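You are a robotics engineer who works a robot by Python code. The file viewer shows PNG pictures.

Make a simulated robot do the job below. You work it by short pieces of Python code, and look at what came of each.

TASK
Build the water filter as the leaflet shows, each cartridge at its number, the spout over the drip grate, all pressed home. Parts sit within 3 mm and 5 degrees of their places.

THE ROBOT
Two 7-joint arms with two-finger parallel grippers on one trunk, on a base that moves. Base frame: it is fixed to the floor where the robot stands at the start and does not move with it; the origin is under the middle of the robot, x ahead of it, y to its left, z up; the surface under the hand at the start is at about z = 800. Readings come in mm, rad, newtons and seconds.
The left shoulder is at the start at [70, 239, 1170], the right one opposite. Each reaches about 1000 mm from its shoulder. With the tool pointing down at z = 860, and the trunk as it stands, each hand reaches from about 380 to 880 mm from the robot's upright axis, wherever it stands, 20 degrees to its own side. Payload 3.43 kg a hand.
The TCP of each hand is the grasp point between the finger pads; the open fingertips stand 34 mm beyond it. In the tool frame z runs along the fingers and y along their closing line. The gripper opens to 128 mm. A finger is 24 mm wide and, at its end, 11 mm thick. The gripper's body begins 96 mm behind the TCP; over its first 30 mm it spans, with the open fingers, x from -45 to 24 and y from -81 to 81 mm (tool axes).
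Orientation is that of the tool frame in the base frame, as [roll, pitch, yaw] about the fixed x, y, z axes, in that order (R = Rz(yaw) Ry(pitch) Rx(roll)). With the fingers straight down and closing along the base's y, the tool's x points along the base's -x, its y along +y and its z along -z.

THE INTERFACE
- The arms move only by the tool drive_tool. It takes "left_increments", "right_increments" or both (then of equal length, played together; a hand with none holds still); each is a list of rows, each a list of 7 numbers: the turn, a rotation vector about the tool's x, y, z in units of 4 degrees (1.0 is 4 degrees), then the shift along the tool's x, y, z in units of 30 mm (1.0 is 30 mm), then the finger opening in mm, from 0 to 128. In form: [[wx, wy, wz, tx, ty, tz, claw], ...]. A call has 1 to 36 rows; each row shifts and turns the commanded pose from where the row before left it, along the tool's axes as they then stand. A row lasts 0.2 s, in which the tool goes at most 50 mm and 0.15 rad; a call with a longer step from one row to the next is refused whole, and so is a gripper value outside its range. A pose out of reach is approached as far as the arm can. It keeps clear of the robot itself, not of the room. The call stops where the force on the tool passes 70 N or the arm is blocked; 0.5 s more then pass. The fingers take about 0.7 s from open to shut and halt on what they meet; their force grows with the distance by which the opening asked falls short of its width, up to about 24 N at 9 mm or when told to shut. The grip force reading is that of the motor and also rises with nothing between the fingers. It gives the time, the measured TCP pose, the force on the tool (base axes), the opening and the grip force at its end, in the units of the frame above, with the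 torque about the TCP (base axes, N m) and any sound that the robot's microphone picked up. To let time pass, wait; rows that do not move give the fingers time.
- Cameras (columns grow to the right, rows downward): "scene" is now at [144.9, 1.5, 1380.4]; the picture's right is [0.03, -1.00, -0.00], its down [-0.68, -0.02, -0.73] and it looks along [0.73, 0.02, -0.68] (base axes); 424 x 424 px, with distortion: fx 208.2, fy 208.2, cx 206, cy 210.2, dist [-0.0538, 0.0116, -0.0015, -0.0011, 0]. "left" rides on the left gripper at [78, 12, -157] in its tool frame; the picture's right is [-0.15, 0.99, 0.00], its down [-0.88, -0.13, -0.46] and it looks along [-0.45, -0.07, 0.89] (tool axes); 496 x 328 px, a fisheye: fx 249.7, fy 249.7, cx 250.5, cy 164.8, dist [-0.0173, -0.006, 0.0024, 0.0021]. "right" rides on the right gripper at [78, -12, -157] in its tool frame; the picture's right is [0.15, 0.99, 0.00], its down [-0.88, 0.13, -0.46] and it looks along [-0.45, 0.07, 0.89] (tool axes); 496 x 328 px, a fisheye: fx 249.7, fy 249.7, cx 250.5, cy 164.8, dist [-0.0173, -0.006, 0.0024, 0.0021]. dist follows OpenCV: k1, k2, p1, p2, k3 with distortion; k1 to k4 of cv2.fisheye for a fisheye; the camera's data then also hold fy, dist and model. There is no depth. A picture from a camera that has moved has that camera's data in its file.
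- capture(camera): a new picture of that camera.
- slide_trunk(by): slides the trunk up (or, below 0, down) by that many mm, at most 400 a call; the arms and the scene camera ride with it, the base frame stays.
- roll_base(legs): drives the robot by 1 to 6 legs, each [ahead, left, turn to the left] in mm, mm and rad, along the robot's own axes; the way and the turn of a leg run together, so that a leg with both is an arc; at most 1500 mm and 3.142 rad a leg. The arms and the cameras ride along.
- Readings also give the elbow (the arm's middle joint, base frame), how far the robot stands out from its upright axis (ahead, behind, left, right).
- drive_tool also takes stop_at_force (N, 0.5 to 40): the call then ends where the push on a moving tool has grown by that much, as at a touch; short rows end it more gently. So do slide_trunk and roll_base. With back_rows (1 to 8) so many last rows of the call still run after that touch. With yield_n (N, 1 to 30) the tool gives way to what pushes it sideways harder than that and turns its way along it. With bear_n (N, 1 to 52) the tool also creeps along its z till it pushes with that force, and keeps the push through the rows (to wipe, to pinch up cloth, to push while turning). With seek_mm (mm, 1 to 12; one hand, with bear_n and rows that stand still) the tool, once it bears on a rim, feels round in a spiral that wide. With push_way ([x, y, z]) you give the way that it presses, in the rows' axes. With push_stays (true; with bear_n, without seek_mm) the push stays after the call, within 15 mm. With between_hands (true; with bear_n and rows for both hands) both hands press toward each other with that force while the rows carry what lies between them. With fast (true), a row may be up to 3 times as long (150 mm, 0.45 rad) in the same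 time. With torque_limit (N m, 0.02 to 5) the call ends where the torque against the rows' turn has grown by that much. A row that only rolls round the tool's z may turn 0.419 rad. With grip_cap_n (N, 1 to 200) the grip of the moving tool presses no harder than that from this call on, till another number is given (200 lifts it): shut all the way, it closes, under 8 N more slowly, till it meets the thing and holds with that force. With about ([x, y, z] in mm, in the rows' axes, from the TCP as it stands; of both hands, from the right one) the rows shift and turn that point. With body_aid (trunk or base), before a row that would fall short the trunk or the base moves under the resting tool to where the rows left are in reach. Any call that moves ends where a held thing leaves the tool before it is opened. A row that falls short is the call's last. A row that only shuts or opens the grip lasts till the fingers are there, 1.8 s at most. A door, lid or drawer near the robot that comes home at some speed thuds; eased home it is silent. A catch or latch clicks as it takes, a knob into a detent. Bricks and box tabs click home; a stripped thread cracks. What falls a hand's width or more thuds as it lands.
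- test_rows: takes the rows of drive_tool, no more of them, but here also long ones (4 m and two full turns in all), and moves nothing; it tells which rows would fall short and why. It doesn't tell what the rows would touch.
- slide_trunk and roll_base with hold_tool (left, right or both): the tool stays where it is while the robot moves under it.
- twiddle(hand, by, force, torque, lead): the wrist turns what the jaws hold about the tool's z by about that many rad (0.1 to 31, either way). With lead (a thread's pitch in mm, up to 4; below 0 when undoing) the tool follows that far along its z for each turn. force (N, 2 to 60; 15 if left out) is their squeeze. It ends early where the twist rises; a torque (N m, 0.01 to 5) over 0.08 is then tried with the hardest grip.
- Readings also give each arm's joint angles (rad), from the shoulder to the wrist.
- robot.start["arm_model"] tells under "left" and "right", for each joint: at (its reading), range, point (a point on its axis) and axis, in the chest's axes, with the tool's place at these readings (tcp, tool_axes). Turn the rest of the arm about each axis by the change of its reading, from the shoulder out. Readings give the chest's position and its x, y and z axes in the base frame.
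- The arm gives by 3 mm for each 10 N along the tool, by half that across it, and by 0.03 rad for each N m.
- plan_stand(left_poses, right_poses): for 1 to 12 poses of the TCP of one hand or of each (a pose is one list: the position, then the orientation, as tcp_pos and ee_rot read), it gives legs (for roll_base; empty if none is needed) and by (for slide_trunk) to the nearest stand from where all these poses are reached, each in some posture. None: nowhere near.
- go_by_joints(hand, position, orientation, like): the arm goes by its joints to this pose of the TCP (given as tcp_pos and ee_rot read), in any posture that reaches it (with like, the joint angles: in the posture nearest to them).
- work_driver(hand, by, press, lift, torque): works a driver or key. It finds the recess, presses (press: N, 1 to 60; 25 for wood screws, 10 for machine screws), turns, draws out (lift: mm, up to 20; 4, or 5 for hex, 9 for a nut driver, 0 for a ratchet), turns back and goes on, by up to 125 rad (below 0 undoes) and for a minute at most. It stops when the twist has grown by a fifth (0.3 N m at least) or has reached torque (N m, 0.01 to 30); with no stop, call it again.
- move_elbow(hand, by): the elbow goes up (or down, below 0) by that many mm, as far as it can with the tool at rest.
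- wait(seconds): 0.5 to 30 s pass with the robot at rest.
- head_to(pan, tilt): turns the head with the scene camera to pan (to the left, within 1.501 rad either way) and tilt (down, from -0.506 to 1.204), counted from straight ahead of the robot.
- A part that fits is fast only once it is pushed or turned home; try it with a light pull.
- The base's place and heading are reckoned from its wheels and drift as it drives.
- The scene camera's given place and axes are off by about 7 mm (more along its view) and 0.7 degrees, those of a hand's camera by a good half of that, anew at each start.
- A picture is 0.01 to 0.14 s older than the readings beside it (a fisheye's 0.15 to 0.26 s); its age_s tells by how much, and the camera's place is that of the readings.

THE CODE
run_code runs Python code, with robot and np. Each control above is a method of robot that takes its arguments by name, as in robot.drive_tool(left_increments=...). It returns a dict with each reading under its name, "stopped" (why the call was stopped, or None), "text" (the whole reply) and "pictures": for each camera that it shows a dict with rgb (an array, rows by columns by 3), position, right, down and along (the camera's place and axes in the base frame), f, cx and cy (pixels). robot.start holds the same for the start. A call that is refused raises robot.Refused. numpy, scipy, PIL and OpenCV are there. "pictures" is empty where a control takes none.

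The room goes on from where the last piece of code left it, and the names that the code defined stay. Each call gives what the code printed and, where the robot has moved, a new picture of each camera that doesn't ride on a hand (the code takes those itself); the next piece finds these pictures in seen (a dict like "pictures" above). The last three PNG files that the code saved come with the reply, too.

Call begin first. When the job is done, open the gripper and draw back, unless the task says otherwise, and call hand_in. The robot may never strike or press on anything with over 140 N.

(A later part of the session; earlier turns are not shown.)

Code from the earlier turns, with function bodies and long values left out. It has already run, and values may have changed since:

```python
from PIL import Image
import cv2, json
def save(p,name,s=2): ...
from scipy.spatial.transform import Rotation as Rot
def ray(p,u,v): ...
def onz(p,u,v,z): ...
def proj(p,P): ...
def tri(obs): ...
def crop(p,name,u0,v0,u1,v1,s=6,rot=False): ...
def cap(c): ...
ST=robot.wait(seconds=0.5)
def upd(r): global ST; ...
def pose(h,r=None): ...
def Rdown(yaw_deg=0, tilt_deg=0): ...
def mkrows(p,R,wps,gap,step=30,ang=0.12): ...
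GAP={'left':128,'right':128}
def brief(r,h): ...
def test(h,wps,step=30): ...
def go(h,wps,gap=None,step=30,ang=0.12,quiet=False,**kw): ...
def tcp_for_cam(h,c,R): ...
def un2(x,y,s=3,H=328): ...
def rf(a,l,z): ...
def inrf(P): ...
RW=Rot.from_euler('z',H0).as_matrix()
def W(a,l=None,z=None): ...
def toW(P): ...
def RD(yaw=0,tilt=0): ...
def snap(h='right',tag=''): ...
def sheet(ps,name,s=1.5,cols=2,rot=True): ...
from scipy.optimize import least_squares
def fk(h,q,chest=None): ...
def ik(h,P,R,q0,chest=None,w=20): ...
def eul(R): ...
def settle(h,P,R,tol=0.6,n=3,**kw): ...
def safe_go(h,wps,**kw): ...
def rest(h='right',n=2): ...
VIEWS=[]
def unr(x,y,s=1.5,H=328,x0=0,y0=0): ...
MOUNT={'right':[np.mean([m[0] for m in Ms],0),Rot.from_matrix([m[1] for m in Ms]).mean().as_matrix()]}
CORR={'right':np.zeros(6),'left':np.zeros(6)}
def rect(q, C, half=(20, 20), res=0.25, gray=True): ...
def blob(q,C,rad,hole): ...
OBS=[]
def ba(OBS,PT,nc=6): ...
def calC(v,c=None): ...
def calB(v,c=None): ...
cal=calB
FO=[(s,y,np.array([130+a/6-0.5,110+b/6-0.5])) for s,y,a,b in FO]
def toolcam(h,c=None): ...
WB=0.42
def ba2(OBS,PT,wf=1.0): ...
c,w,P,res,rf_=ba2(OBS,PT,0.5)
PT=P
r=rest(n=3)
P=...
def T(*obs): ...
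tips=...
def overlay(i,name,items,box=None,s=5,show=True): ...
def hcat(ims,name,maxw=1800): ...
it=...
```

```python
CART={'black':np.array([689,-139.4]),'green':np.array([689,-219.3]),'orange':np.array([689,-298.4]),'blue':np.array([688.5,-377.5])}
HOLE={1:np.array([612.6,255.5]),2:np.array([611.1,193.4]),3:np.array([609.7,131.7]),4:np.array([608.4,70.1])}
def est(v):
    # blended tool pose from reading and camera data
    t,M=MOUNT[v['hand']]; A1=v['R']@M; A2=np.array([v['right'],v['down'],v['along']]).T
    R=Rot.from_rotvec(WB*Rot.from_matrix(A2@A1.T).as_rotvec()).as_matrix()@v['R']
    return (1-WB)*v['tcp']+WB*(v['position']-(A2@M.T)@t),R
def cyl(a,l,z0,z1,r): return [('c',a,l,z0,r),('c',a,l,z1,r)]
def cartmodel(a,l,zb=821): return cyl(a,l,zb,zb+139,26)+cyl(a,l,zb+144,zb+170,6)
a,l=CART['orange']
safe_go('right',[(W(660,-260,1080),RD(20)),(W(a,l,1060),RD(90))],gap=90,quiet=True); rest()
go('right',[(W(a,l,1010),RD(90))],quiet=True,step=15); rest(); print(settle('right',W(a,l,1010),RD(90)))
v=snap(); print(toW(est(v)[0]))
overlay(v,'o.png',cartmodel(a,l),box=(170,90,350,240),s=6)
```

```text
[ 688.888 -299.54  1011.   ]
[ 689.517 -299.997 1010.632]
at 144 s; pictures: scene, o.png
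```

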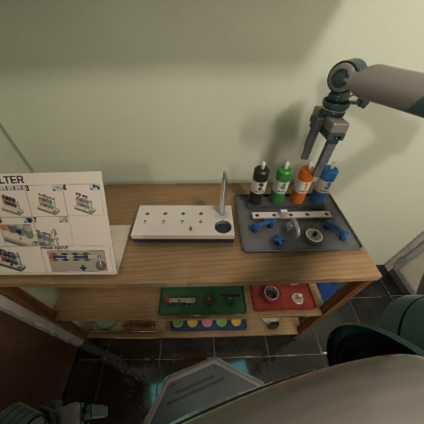

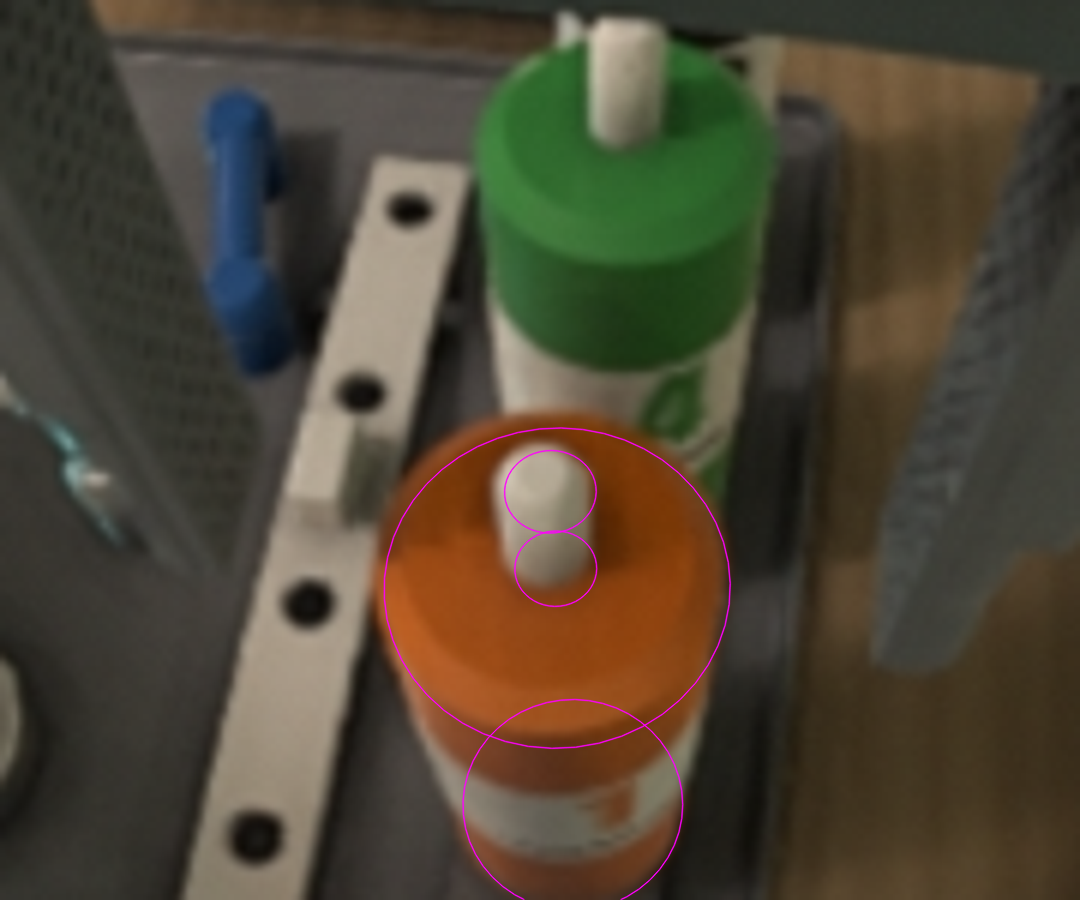

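```python
a,l=688.2,-298.2
go('right',[(W(a,l,938),RD(90))],quiet=True,step=10,stop_at_force=6); rest(); print(settle('right',W(a,l,938),RD(90),tol=0.8,n=2))
v1=snap(); print(toW(est(v1)[0]))
GAP['right']=30; r=rest(n=5); brief(r,'right')
v2=snap(); print(toW(est(v2)[0]))
def cartmodel(a,l,zb=821): return cyl(a,l,zb,zb+142,26)+cyl(a,l,zb+148,zb+170,6)
hcat([overlay(v,None,cartmodel(a,l),box=(160,70,360,260),s=4) for v in (v1,v2)],'o.png')
```

```text
[ 686.974 -297.382  937.5  ]
[ 687.466 -297.977  937.391]
right t 150.5 pos [ 729.7 -241.5  938. ] rot [ 3.141 -0.003 -1.318] F [-0.2, -1.9, 0.5] M [-0.09, 0.0, -0.02] gap 51.5 gf 23.6 elb [504.3, -491.1, 1216.9] stop None
    ["right joints allow a turn about the tool's z of: [3.84, -2.094]"]
[ 687.53  -298.097  937.581]
at 151 s; pictures: scene, o.png
```

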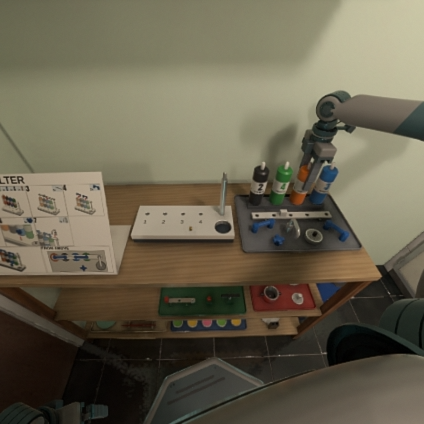

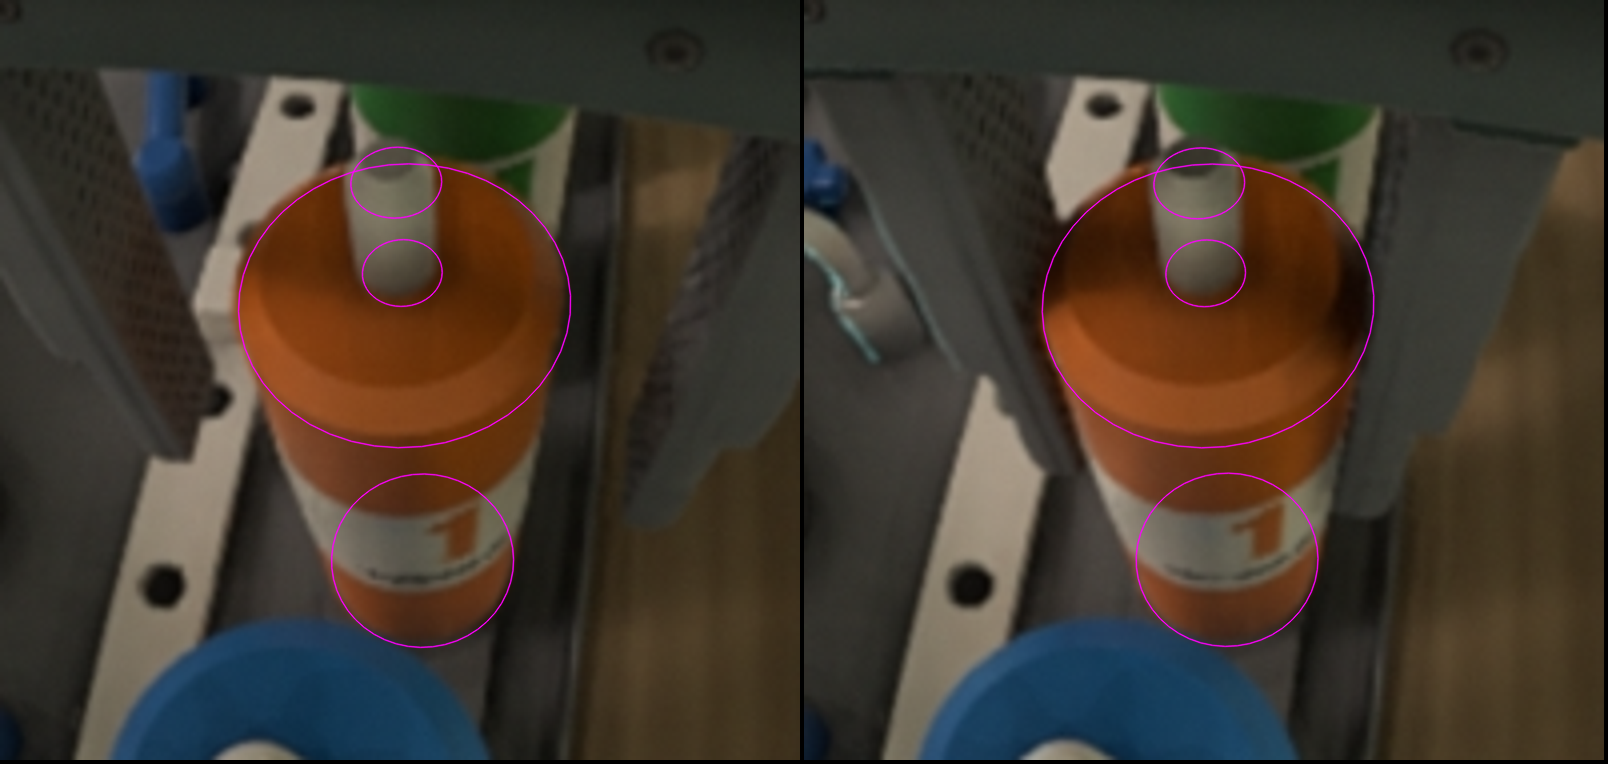

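```python
p0=toW(pose('right')[0])
r=go('right',[(W(p0+[0,0,35]),None)],step=5,stop_at_force=20); 
r=go('right',[(W(p0+[0,0,125]),RD(90))],step=20,quiet=True); r=rest(n=3); brief(r,'right')
safe_go('right',[(W(515,-260,1063),RD(90)),(W(515,130,1063),RD(90))],quiet=True); rest()
v3=snap(); Sx=cap('scene')
def heldmodel(v,dx=0,dy=0,zb=-117,stem=18):
    p,R=est(v); out=[]
    th=np.linspace(0,2*np.pi,49)
    for z,r in [(zb,26),(zb+142,26),(zb+148,6),(zb+170,6),(zb-stem,6)]:
        out.append(('p',toW(p+np.c_[dx+r*np.cos(th),dy+r*np.sin(th),np.full(49,-z)]@R.T)))
    return out
overlay(v3,'o.png',heldmodel(v3),box=(160,70,360,260),s=4)
uv=proj(Sx,W(515,130,950)); print(uv); crop(Sx,'sc.png',int(uv[0])-45,int(uv[1])-70,int(uv[0])+45,int(uv[1])+40,8)
```

```text
right t 152.7 pos [ 731.2 -241.8  974.3] rot [ 3.141 -0.001 -1.318] F [-0.7, -0.1, -2.4] M [0.01, 0.01, 0.0] gap 51.5 gf 23.9 elb [503.7, -493.7, 1225.9] stop None
    ["right joints allow a turn about the tool's z of: [3.84, -2.094]"]
right t 155.4 pos [ 729.9 -242.6 1063. ] rot [ 3.141  0.003 -1.308] F [0.7, 0.8, -3.3] M [0.0, -0.02, -0.04] gap 51.5 gf 24.3 elb [497.4, -489.7, 1252.6] stop None
    ["right joints allow a turn about the tool's z of: [4.014, -2.094]"]
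[176.714 212.879]
at 161 s; pictures: scene, o.png, sc.png
```

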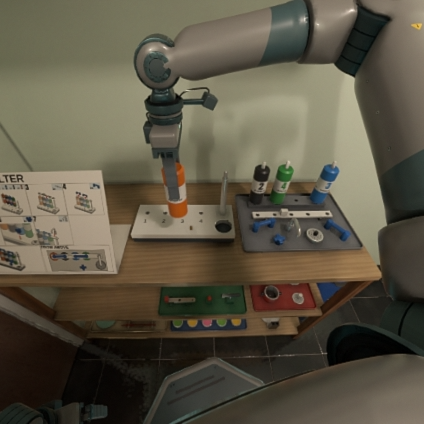

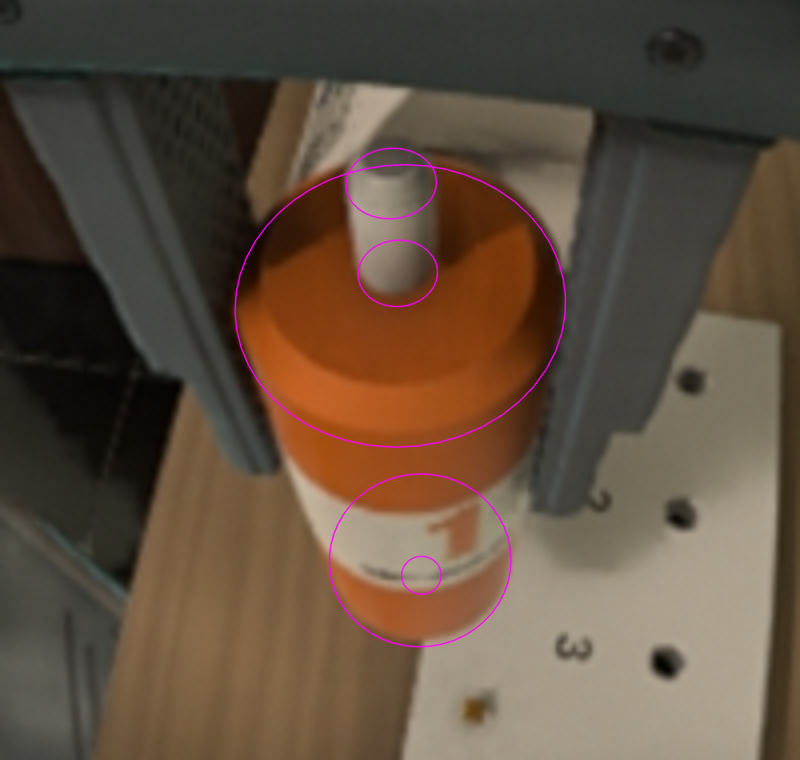

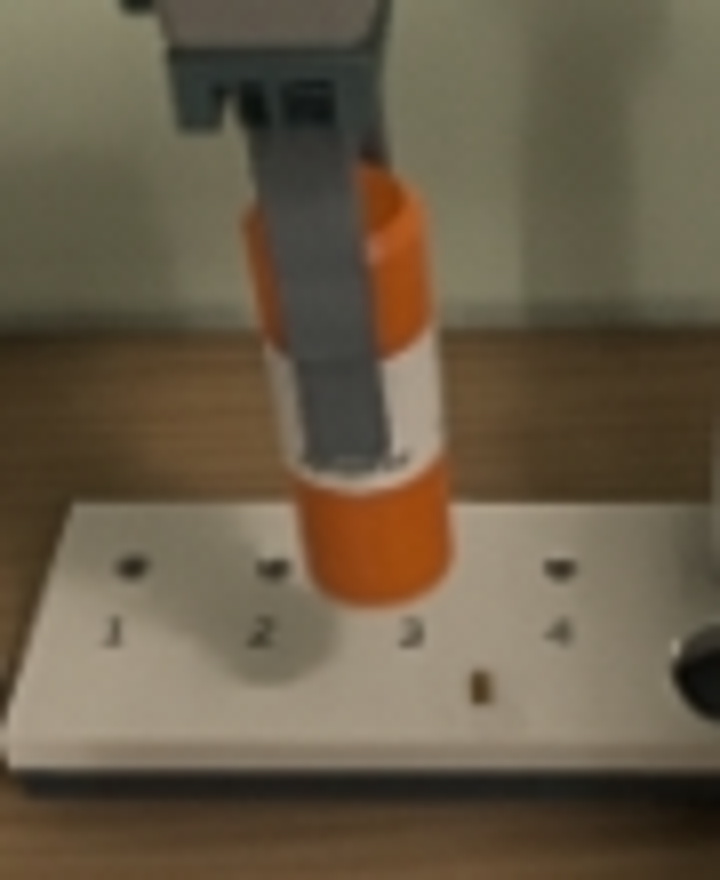

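```python
FEAT=np.array([[612.6,255.5,844.2],[611.1,193.4,844.2],[609.7,131.7,844.2],[608.4,70.1,844.2],[574.7,255.9,845],[573.7,194.2,845],[572.5,132.4,845],[571.1,70.8,845]])
def plate_off(v,ks):
    q=cal(v); out=[]
    for k in ks:
        uv=proj(q,W(FEAT[k]))
        if not(12<uv[0]<484 and 12<uv[1]<215): continue
        b=blob(q,W(FEAT[k]),12 if k<4 else 13,k<4)
        if b and b[1]<0.05: out.append(np.r_[k,(toW(onz(q,*b[0],FEAT[k][2]))-FEAT[k])[:2],b[1],b[2]])
    return np.array(out)
tgt=HOLE[1]+[0,-1]
safe_go('right',[(W(600,200,1063),RD(90)),(W(*tgt,1040),RD(90))],quiet=True,stop_at_force=10)
go('right',[(W(*tgt,1000),RD(90))],quiet=True,step=8,stop_at_force=5); rest(); print(settle('right',W(*tgt,1000),RD(90),tol=0.8,n=2))
v=snap(); print(toW(est(v)[0]),Rot.from_matrix(est(v)[1]@RD(90).T).as_rotvec()@RW); print(plate_off(v,[1,2,5,6]))
overlay(v,'o.png',heldmodel(v,zb=-114)+[('c',*f,7) for f in FEAT[:3]],box=(140,0,400,260),s=4)
```

```text
[611.588 253.368 998.7  ]
[612.01  253.388 998.323] [-0.008 -0.     0.004]
[[ 1.     0.735 -1.313  0.005  7.61 ]
 [ 2.     0.765 -0.555  0.005  7.739]
 [ 5.     0.764 -0.864  0.004  3.227]
 [ 6.     0.744 -0.774  0.008  3.239]]
at 172 s; pictures: scene, o.png
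```

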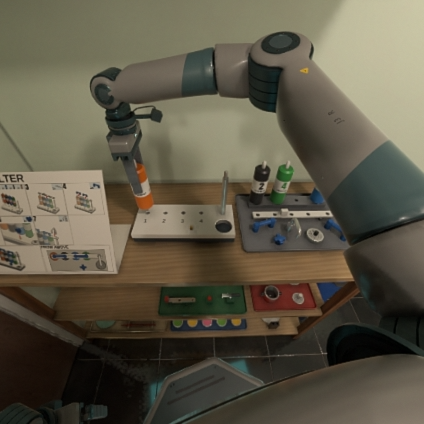

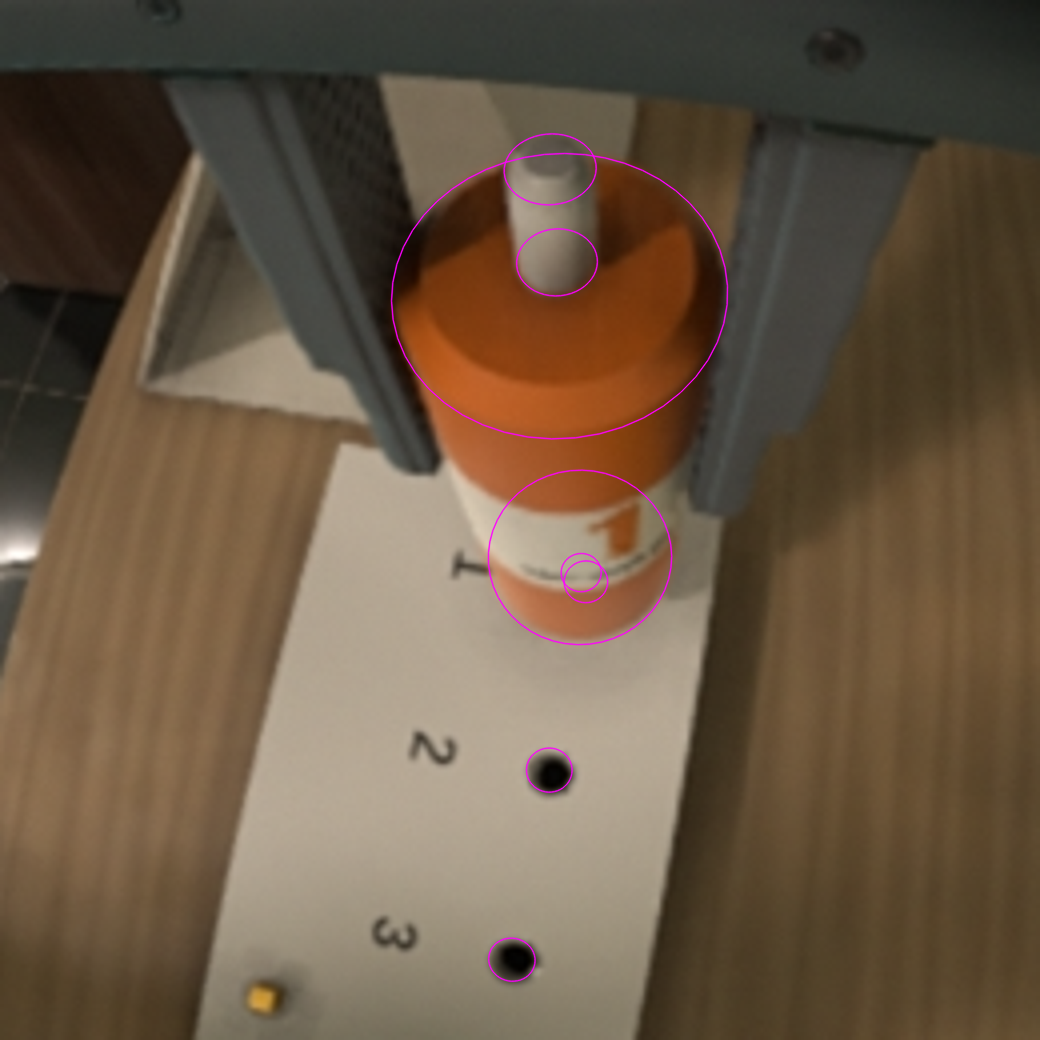

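```python
def rel(d,drot=(0,0,0),h='right',**kw):
    p,R=pose(h); kw.setdefault('quiet',True)
    return go(h,[(p+RW@np.array(d,float),Rot.from_rotvec(RW@np.array(drot,float)).as_matrix()@R)],**kw)
def show(h='right'):
    r=ST; p,R=pose(h); print('W',toW(p),'F',np.array(r[h+'_ft_force'])@RW,'M',np.array(r[h+'_moment'])@RW,'gap',r[h+'_finger_gap'],'tilt',np.round(R[:,2]@RW,4)[:2],'|',r['stopped'],[l for l in r['text'].split('\n') if not any(l.startswith(k) for k in ['clock','left_','right_','trunk travel','robot x','stands out','chest ','head pan','right joints','left joints','stopped in'])])
def stem_err(v,hole,ks,L=135,dx=-0.7,dy=0):
    p,R=est(v); s=toW(p+R@[dx,dy,L]); o=plate_off(v,ks); off=o[:,1:3].mean(0)
    return hole+off-s[:2],off,s
rel([1.3,0.8,-8],(0.006,0,0)); rest(); show()
v=snap(); print(stem_err(v,HOLE[1],[1,2,5,6]))
r=rel([0,0,-32],step=1.5,stop_at_force=4); show()
v=snap(); print(stem_err(v,HOLE[1],[1,2,5,6]))
```

```text
W [613.048 255.776 991.4  ] F [ 0.606 -0.056 -1.9  ] M [0.039 0.031 0.01 ] gap 51.5 tilt [-0.001  0.002] | None []
(array([-0.54 ,  0.387]), array([0.142, 1.442]), array([613.281, 256.554, 856.112]))
right t 177.0 pos [516.2 274.9 970.8] rot [-3.138 -0.001 -1.308] F [1.4, -0.6, -4.2] M [0.04, -0.07, 0.01] gap 51.5 gf 24.3 elb [518.9, -61.2, 1267.8] stop stopped in row 16 (right hand): the force on the tool changed by as much as was asked; the commanded pose now lies on the row's line, as far along as the tool got
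    ["right joints allow a turn about the tool's z of: [3.491, -2.793]", "stopped in row 16 (right hand): the force on the tool changed by as much as was asked; the commanded pose now lies on the row's line, as far along as the tool got"]
W [611.912 256.178 970.8  ] F [ 1.202 -0.936 -4.2  ] M [ 0.021 -0.078  0.01 ] gap 51.5 tilt [ 0.004 -0.001] | stopped in row 16 (right hand): the force on the tool changed by as much as was asked; the commanded pose now lies on the row's line, as far along as the tool got []
(array([ 0.106, -0.394]), array([0.292, 0.942]), array([612.786, 256.836, 835.817]))
at 177 s; pictures: scene
```

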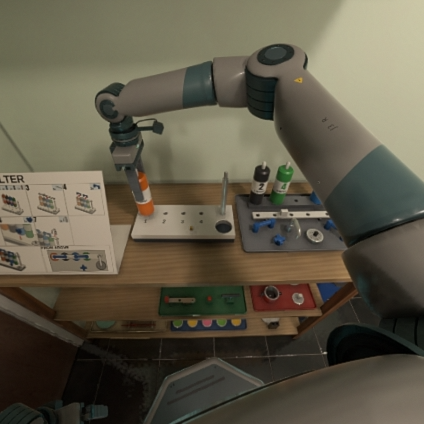

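```python
upd(robot.wait(seconds=0.6)); show()
def bear(F,n=8,h='right',**kw):
    r=upd(robot.drive_tool(**{h+'_increments':[[0,0,0,0,0,0,GAP[h]]]*n},bear_n=F,**kw)); show(h); return r
r=bear(10); 
v=snap(); overlay(v,'o.png',heldmodel(v,zb=-114)+[('c',*f,7) for f in FEAT[:3]],box=(140,0,400,260),s=4)
```

```text
W [613.536 256.061 971.7  ] F [-1.237  1.98  -2.7  ] M [0.085 0.05  0.01 ] gap 51.5 tilt [-0.003  0.004] | None []
W [612.829 255.73  966.9  ] F [0.595 1.084 7.5  ] M [ 0.096 -0.067 -0.01 ] gap 51.5 tilt [0.004 0.004] | None []
at 179 s; pictures: scene, o.png
```

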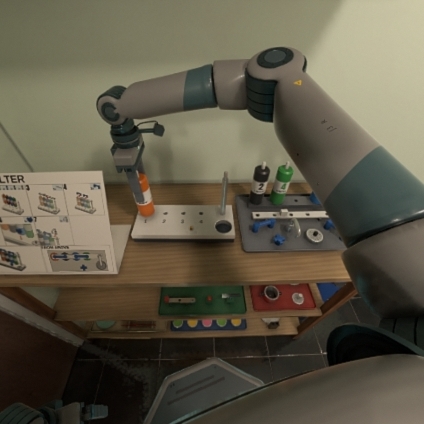

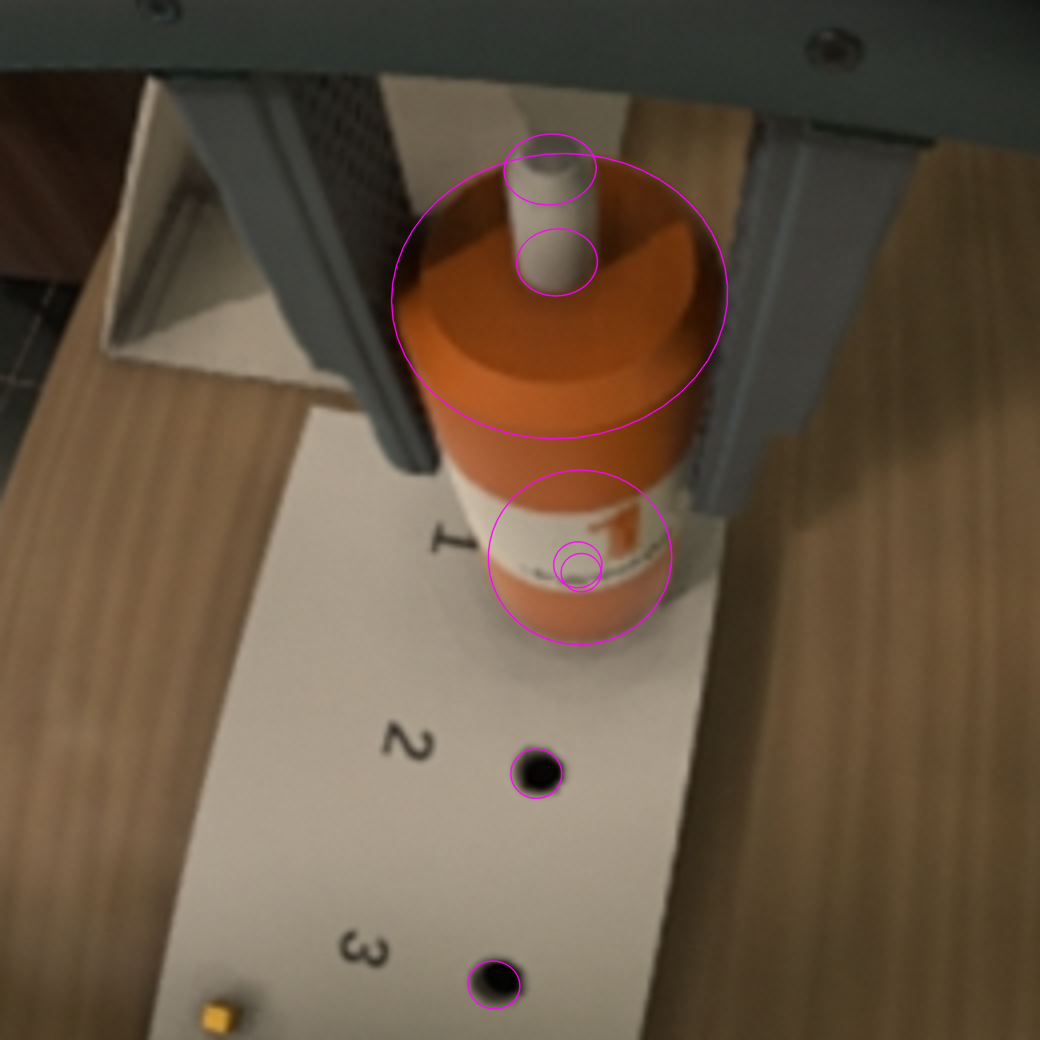

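```python
def cam_fit(v,ks):
    # shift of the camera (W axes) that best explains the plate features
    q=cal(v); ob=[]
    for k in ks:
        uv=proj(q,W(FEAT[k]))
        if not(12<uv[0]<484 and 12<uv[1]<215): continue
        b=blob(q,W(FEAT[k]),12 if k<4 else 13,k<4)
        if b and b[1]<0.05: ob.append((k,b[0]))
    s=least_squares(lambda d:np.concatenate([proj(q,W(FEAT[k]-d))-uv for k,uv in ob]),np.zeros(3))
    return s.x
print(cam_fit(v,[1,2,5,6]),cam_fit(VIEWS[-2],[1,2,5,6]))
r=bear(22,n=10); print(r['text'][-400:])
v=snap(); print(cam_fit(v,[1,2,5,6]))
it=cyl(608.2,-3.6,845,989,10)+cyl(608.2,-3.6,989,1014,6)
hcat([overlay(v,None,heldmodel(v,zb=-114),box=(160,70,360,260),s=4),overlay(9,None,it,s=5),overlay(16,None,it,s=5)],'o.png')
```

```text
[-0.722 -0.914  0.454] [-0.151 -0.898  1.025]
W [611.938 256.274 960.4  ] F [-0.091 -1.527 18.6  ] M [-0.026  0.059  0.03 ] gap 51.5 tilt [0.002 0.006] | None ['heard: snap']
ight_elbow: [521.7, -58.1, 1259.5]
right joints allow a turn about the tool's z of: [3.491, -2.793]
trunk travel left (down, up): [-649.0, 291.0]
robot x, y, heading: [-44.4, -92.7, 0.583]
stands out: [739.0, 299.0, 600.0, 363.0]
chest position: [-41.3, -92.3, 1168.5]
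chest axes: [[0.8338, 0.552, -0.0009], [-0.552, 0.8338, -0.001], [0.0002, 0.0014, 1.0]]
head pan, tilt: [-0.349, 0.799]
heard: snap
[ 0.279 -1.092  1.626]
at 182 s; pictures: scene, o.png
```

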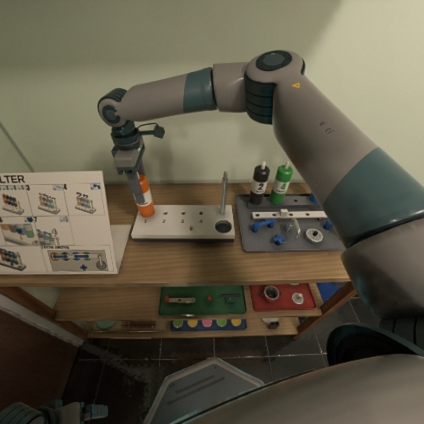

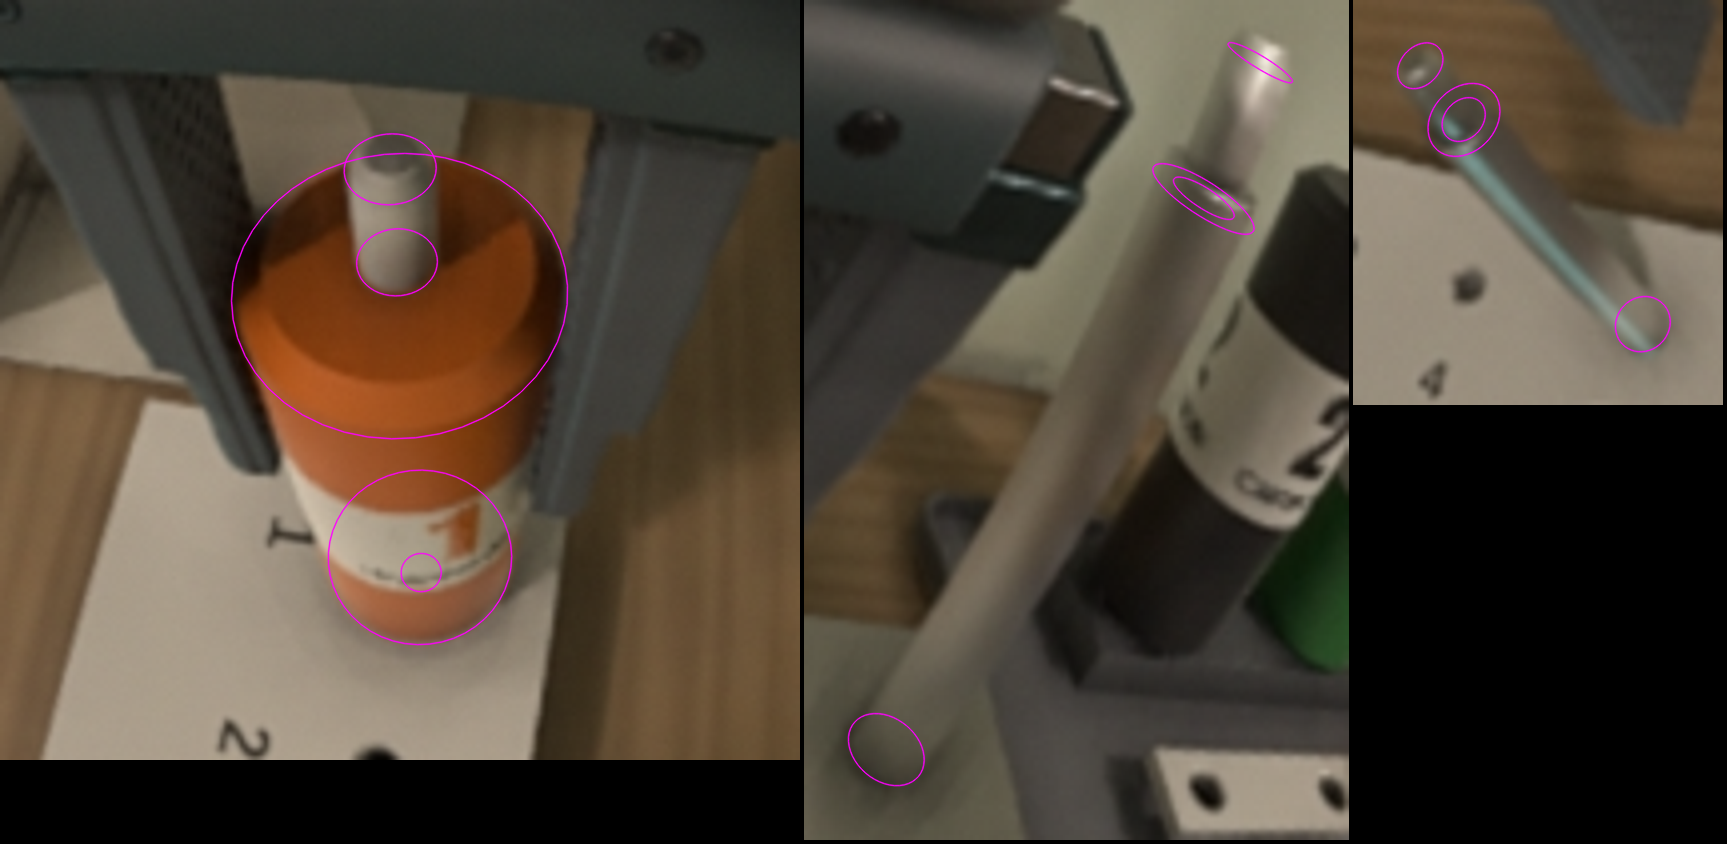

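```python
r=bear(28,n=5)
upd(robot.wait(seconds=0.5)); show()
GAP['right']=84; rest(n=4); show()
rel([0,0,110],step=15,stop_at_force=8); show()
va=snap()
a,l=CART['black']+[-0.8,0.3]
safe_go('right',[(W(640,150,1080),RD(90)),(W(a,l,1075),RD(90))],quiet=True)
go('right',[(W(a,l,1010),RD(90))],quiet=True,step=15,stop_at_force=6); rest(); show()
v=snap(); print(toW(est(v)[0]))
def cartmodel(a,l,zb=822): return cyl(a,l,zb,zb+143,26)+cyl(a,l,zb+150,zb+172,6)+[('c',a,l,zb+150,20)]
hcat([overlay(va,None,cartmodel(*HOLE[1],845),box=(170,70,350,240),s=4),overlay(v,None,cartmodel(a,l),box=(170,70,350,240),s=5)],'o.png')
```

```text
W [612.259 254.742 958.2  ] F [ 0.52  -1.171 22.5  ] M [0.029 0.189 0.06 ] gap 51.8 tilt [0.003 0.006] | None []
W [612.356 254.717 958.1  ] F [ 0.443 -1.461 21.8  ] M [ 0.016  0.14  -0.02 ] gap 51.9 tilt [0.003 0.006] | None []
W [612.839 256.555 959.   ] F [-0.438 -0.092 -0.7  ] M [ 0.002 -0.032  0.03 ] gap 83.2 tilt [-0.002  0.004] | None []
W [ 613.729  257.975 1057.1  ] F [-0.219 -0.046 -0.3  ] M [ 0.    0.   -0.03] gap 83.2 tilt [-0.002  0.004] | None []
W [ 691.117 -140.379 1008.9  ] F [-0.173 -0.265 -0.1  ] M [ 0.041 -0.    -0.02 ] gap 83.2 tilt [ 0.001 -0.001] | None []
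[ 690.863 -140.708 1008.53 ]
at 198 s; pictures: scene, o.png
```

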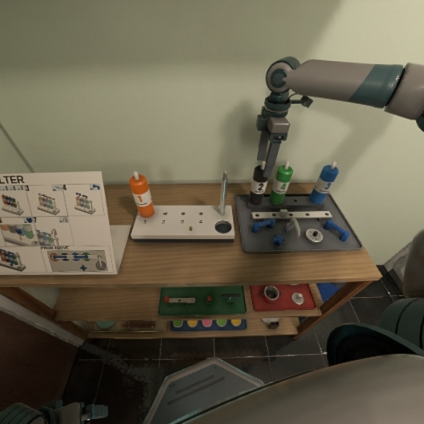

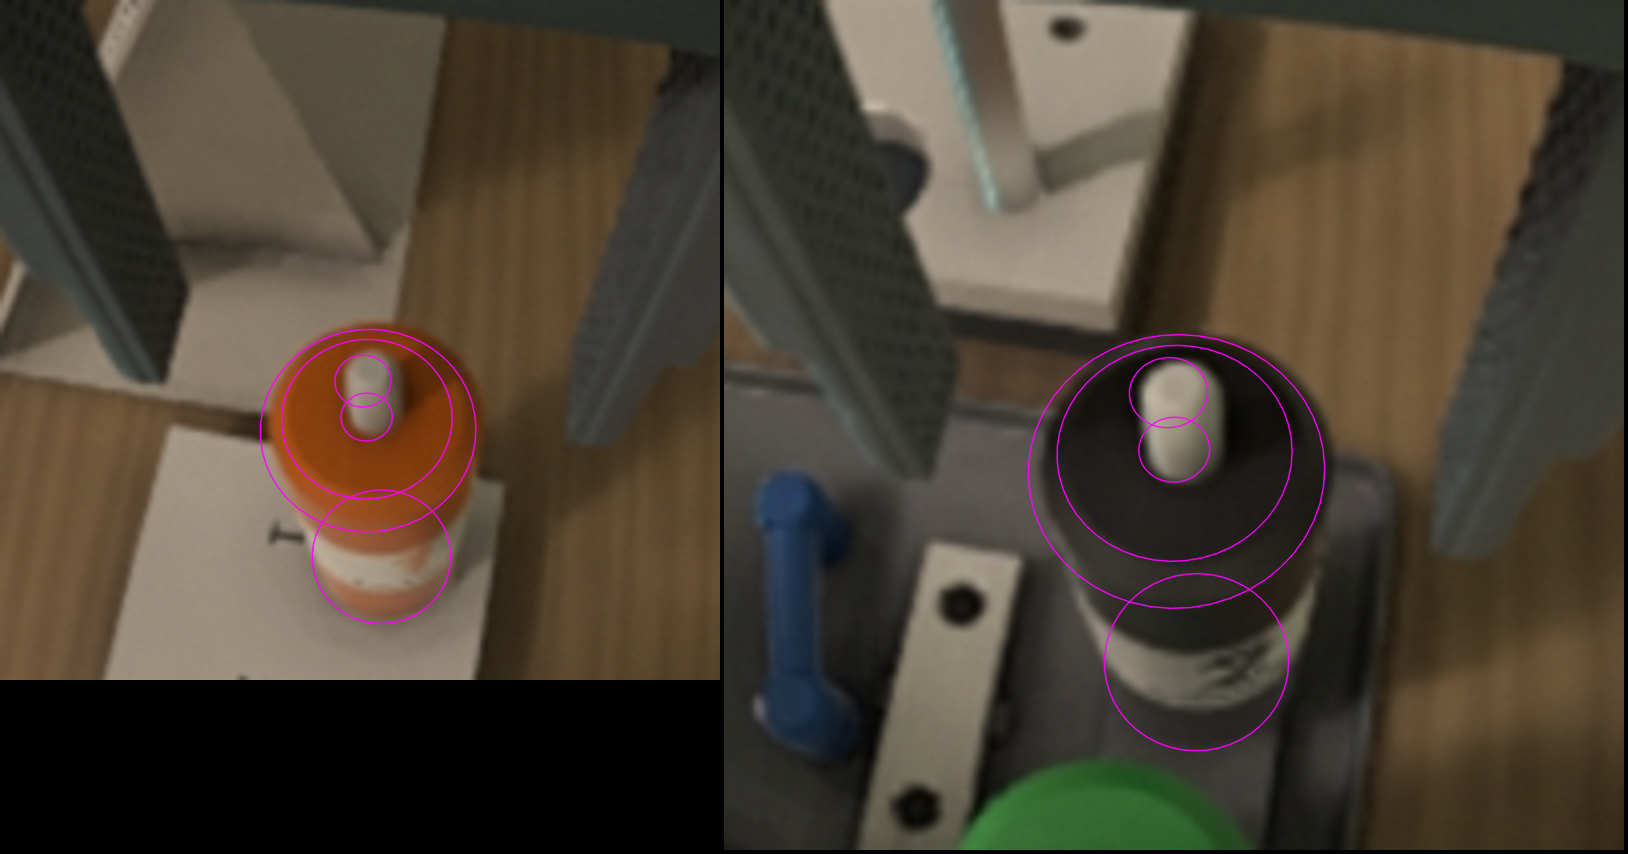

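```python
def pick_cart(d):
    p=toW(pose('right')[0])
    go('right',[(W(p[0]+d[0],p[1]+d[1],938),RD(90))],quiet=True,step=10,stop_at_force=6); rest(); show()
    if ST['stopped'] or toW(pose('right')[0])[2]>942: raise RuntimeError('blocked')
    GAP['right']=30; rest(n=5); show()
    v1=snap()
    rel([0,0,35],step=5,stop_at_force=20); show()
    p=toW(pose('right')[0])
    go('right',[(W(p[0],p[1],1063),RD(90))],step=20,quiet=True); rest(n=3); show()
    v2=snap()
    return v1,v2
v1,v2=pick_cart((-1.2,1.2))
hcat([overlay(v,None,heldmodel(v,zb=-114),box=(160,70,360,260),s=4) for v in (v1,v2)],'o.png')
```

```text
W [ 690.373 -137.702  937.3  ] F [-0.834 -0.815 -0.8  ] M [-0.002  0.032  0.   ] gap 83.2 tilt [-0.002 -0.002] | None []
W [ 690.495 -137.63   937.4  ] F [ 0.433 -0.321  0.4  ] M [ 0.023 -0.068  0.01 ] gap 51.6 tilt [-0.002 -0.002] | None []
W [ 689.569 -138.007  972.5  ] F [ 1.018 -0.061 -1.9  ] M [-0.02  -0.036 -0.01 ] gap 51.6 tilt [-0.004  0.   ] | None []
W [ 689.04  -139.626 1064.7  ] F [ 1.002  0.667 -1.3  ] M [ 0.022  0.005 -0.02 ] gap 51.6 tilt [ 0.006 -0.001] | None []
at 208 s; pictures: scene, o.png
```

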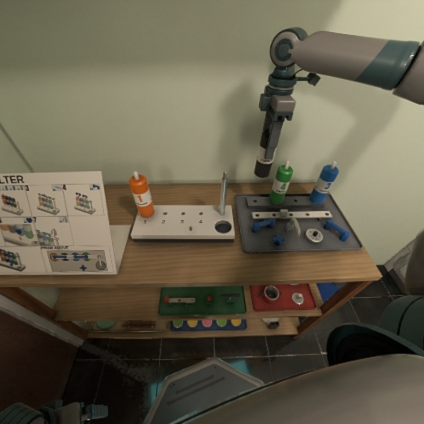

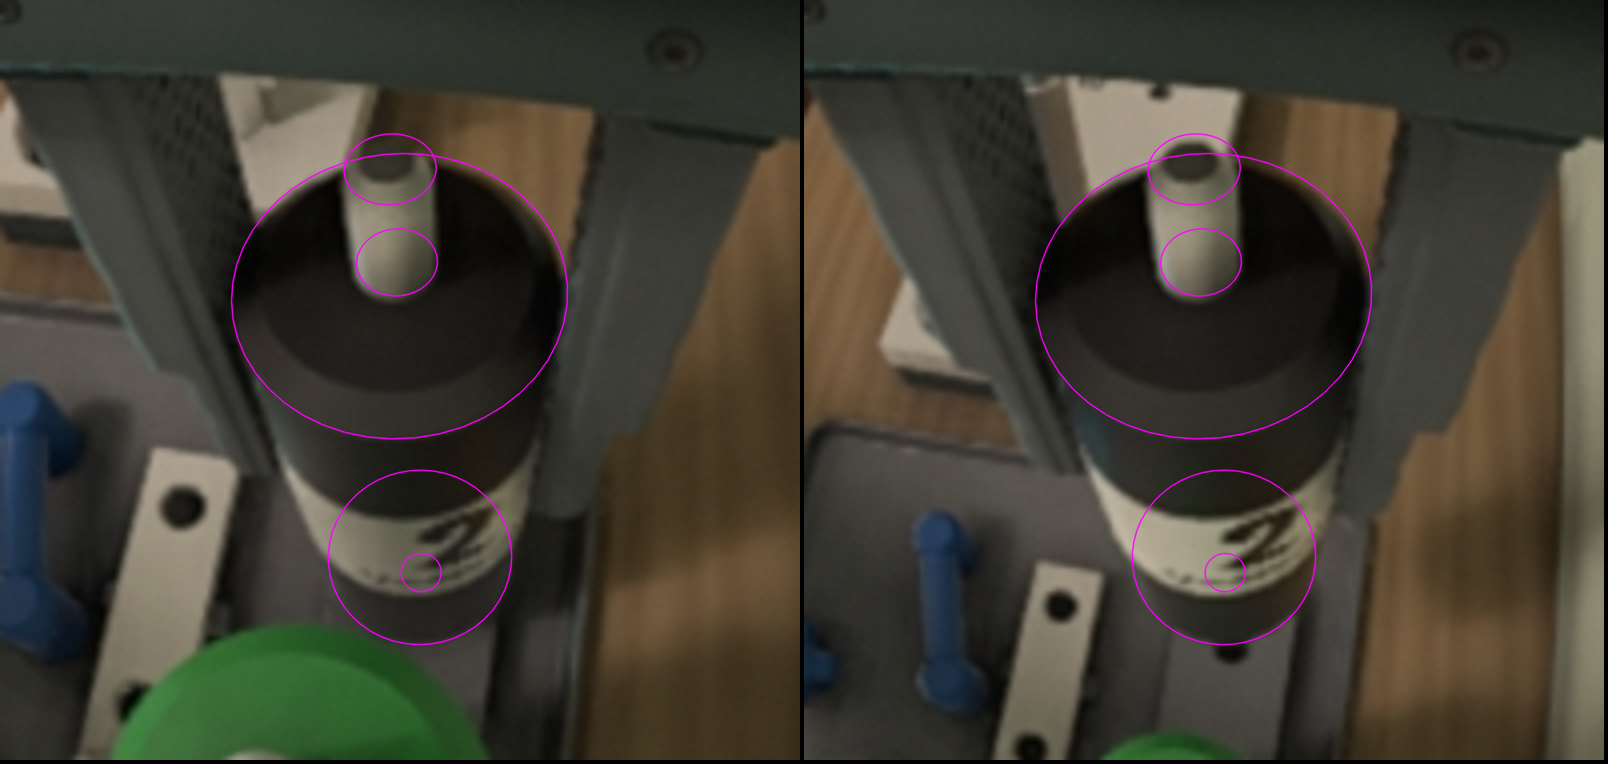

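```python
def align_cart(k,ks,dx,dy=0,n=3):
    for i in range(n):
        v=snap(); e,off,s=stem_err(v,HOLE[k],ks,dx=dx,dy=dy); print('err',e,'off',off,s)
        if np.linalg.norm(e)<0.8 or i==n-1: break
        rel([e[0]*0.8,e[1]*0.8,-2]); rest()
    return e
def place_cart(k,ks,dx):
    tgt=HOLE[k]+[0,dx]; p=toW(pose('right')[0])
    safe_go('right',[(W(515,p[1],1063),RD(90)),(W(515,max(tgt[1]-15,65),1063),RD(90)),(W(tgt[0],tgt[1]-3,1050),RD(90))],quiet=True,stop_at_force=None) if False else None
    safe_go('right',[(W(515,p[1],1063),RD(90)),(W(515,max(tgt[1]-15,65),1063),RD(90))],quiet=True)
    r=go('right',[(W(tgt[0],tgt[1]-3,1050),RD(90)),(W(*tgt,997),RD(90))],quiet=True,step=10,stop_at_force=5); 
    if r['stopped']: raise RuntimeError('touch')
    rest(); show()
    e=align_cart(k,ks,dx)
    z=toW(pose('right')[0])[2]
    rel([e[0]*0.5,e[1]*0.5,960-z],step=1.5,stop_at_force=4); show()
    v=snap(); print(stem_err(v,HOLE[k],ks,dx=dx)); return v
v=place_cart(2,[2,3,6,7],0.7)
overlay(v,'o.png',heldmodel(v,zb=-114)+[('c',*f,7) for f in FEAT[1:4]],box=(140,0,400,260),s=3)
```

```text
W [612.126 193.257 998.8  ] F [-0.341 -0.117 -2.3  ] M [0.012 0.007 0.02 ] gap 51.6 tilt [-0.001  0.007] | None []
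err [-1.22  0.86] off [-0.809  0.704] [611.511 193.244 863.503]
err [-0.791  0.666] off [-0.211  0.043] [611.68  192.776 861.068]
err [0.218 0.353] off [-0.112  1.397] [610.77  194.443 860.047]
right t 225.6 pos [531.3 215.1 971. ] rot [-3.138  0.005 -1.311] F [1.3, 0.4, -4.4] M [0.01, -0.14, 0.01] gap 51.6 gf 23.8 elb [544.2, -125.5, 1266.0] stop stopped in row 19 (right hand): the force on the tool changed by as much as was asked; the commanded pose now lies on the row's line, as far along as the tool got
    ["right joints allow a turn about the tool's z of: [3.491, -2.793]", "stopped in row 19 (right hand): the force on the tool changed by as much as was asked; the commanded pose now lies on the row's line, as far along as the tool got"]
W [611.317 194.504 971.   ] F [ 1.359  0.056 -4.4  ] M [-0.026 -0.138  0.01 ] gap 51.6 tilt [0.004 0.005] | stopped in row 19 (right hand): the force on the tool changed by as much as was asked; the commanded pose now lies on the row's line, as far along as the tool got []
(array([-0.176,  0.149]), array([0.502, 1.272]), array([611.778, 194.523, 835.953]))
at 226 s; pictures: scene, o.png
```

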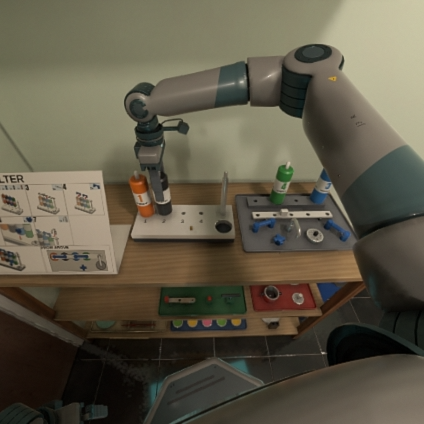

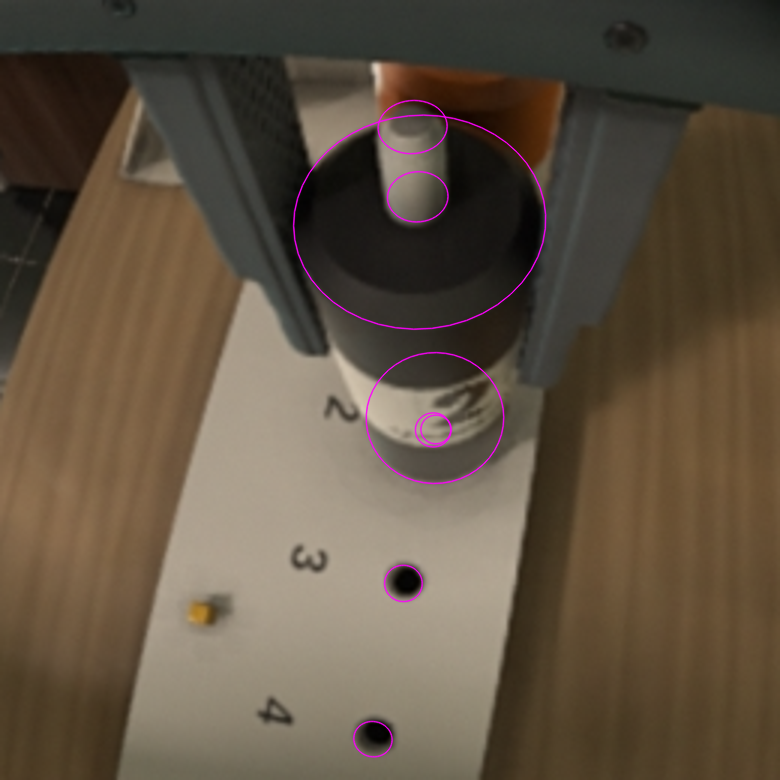

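```python
def press_release(F=22,gap=84,up=120):
    r=bear(F,n=10)
    if 'snap' not in r['text'] and 'click' not in r['text']: raise RuntimeError('no snap')
    r=bear(3,n=5)
    GAP['right']=gap; rest(n=4); show()
    rel([0,0,up],step=15,stop_at_force=8); show()
press_release()
va=snap()
a,l=CART['blue']+[-0.3,0.3]
safe_go('right',[(W(640,100,1085),RD(90)),(W(a,l,1075),RD(90))],quiet=True)
go('right',[(W(a,l,1010),RD(90))],quiet=True,step=15,stop_at_force=6); rest(); show()
v=snap(); print(toW(est(v)[0]),a,l)
hcat([overlay(va,None,cartmodel(*HOLE[2],845),box=(170,70,350,240),s=4),overlay(v,None,cartmodel(a,l),box=(170,70,350,240),s=5)],'o.png')
```

```text
W [611.002 192.518 961.3  ] F [ 0.667 -1.002 19.7  ] M [-0.309  0.081 -0.03 ] gap 51.7 tilt [0.004 0.004] | None ['heard: snap']
W [611.19  192.055 961.4  ] F [ 0.783  2.586 -0.3  ] M [-0.03  -0.075 -0.06 ] gap 51.4 tilt [0.001 0.007] | None []
W [611.072 194.361 959.1  ] F [-0.163  0.56  -0.3  ] M [-0.015 -0.017  0.01 ] gap 83.6 tilt [0.003 0.004] | None []
W [ 612.894  194.606 1079.4  ] F [-0.346 -0.529  0.6  ] M [0.017 0.026 0.   ] gap 83.6 tilt [0.003 0.004] | None []
W [ 691.627 -378.427 1006.2  ] F [-0.214  0.366  0.5  ] M [0.03  0.034 0.   ] gap 83.6 tilt [0.001 0.   ] | None []
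[ 691.023 -378.93  1006.477] 688.2 -377.2
at 244 s; pictures: scene, o.png
```

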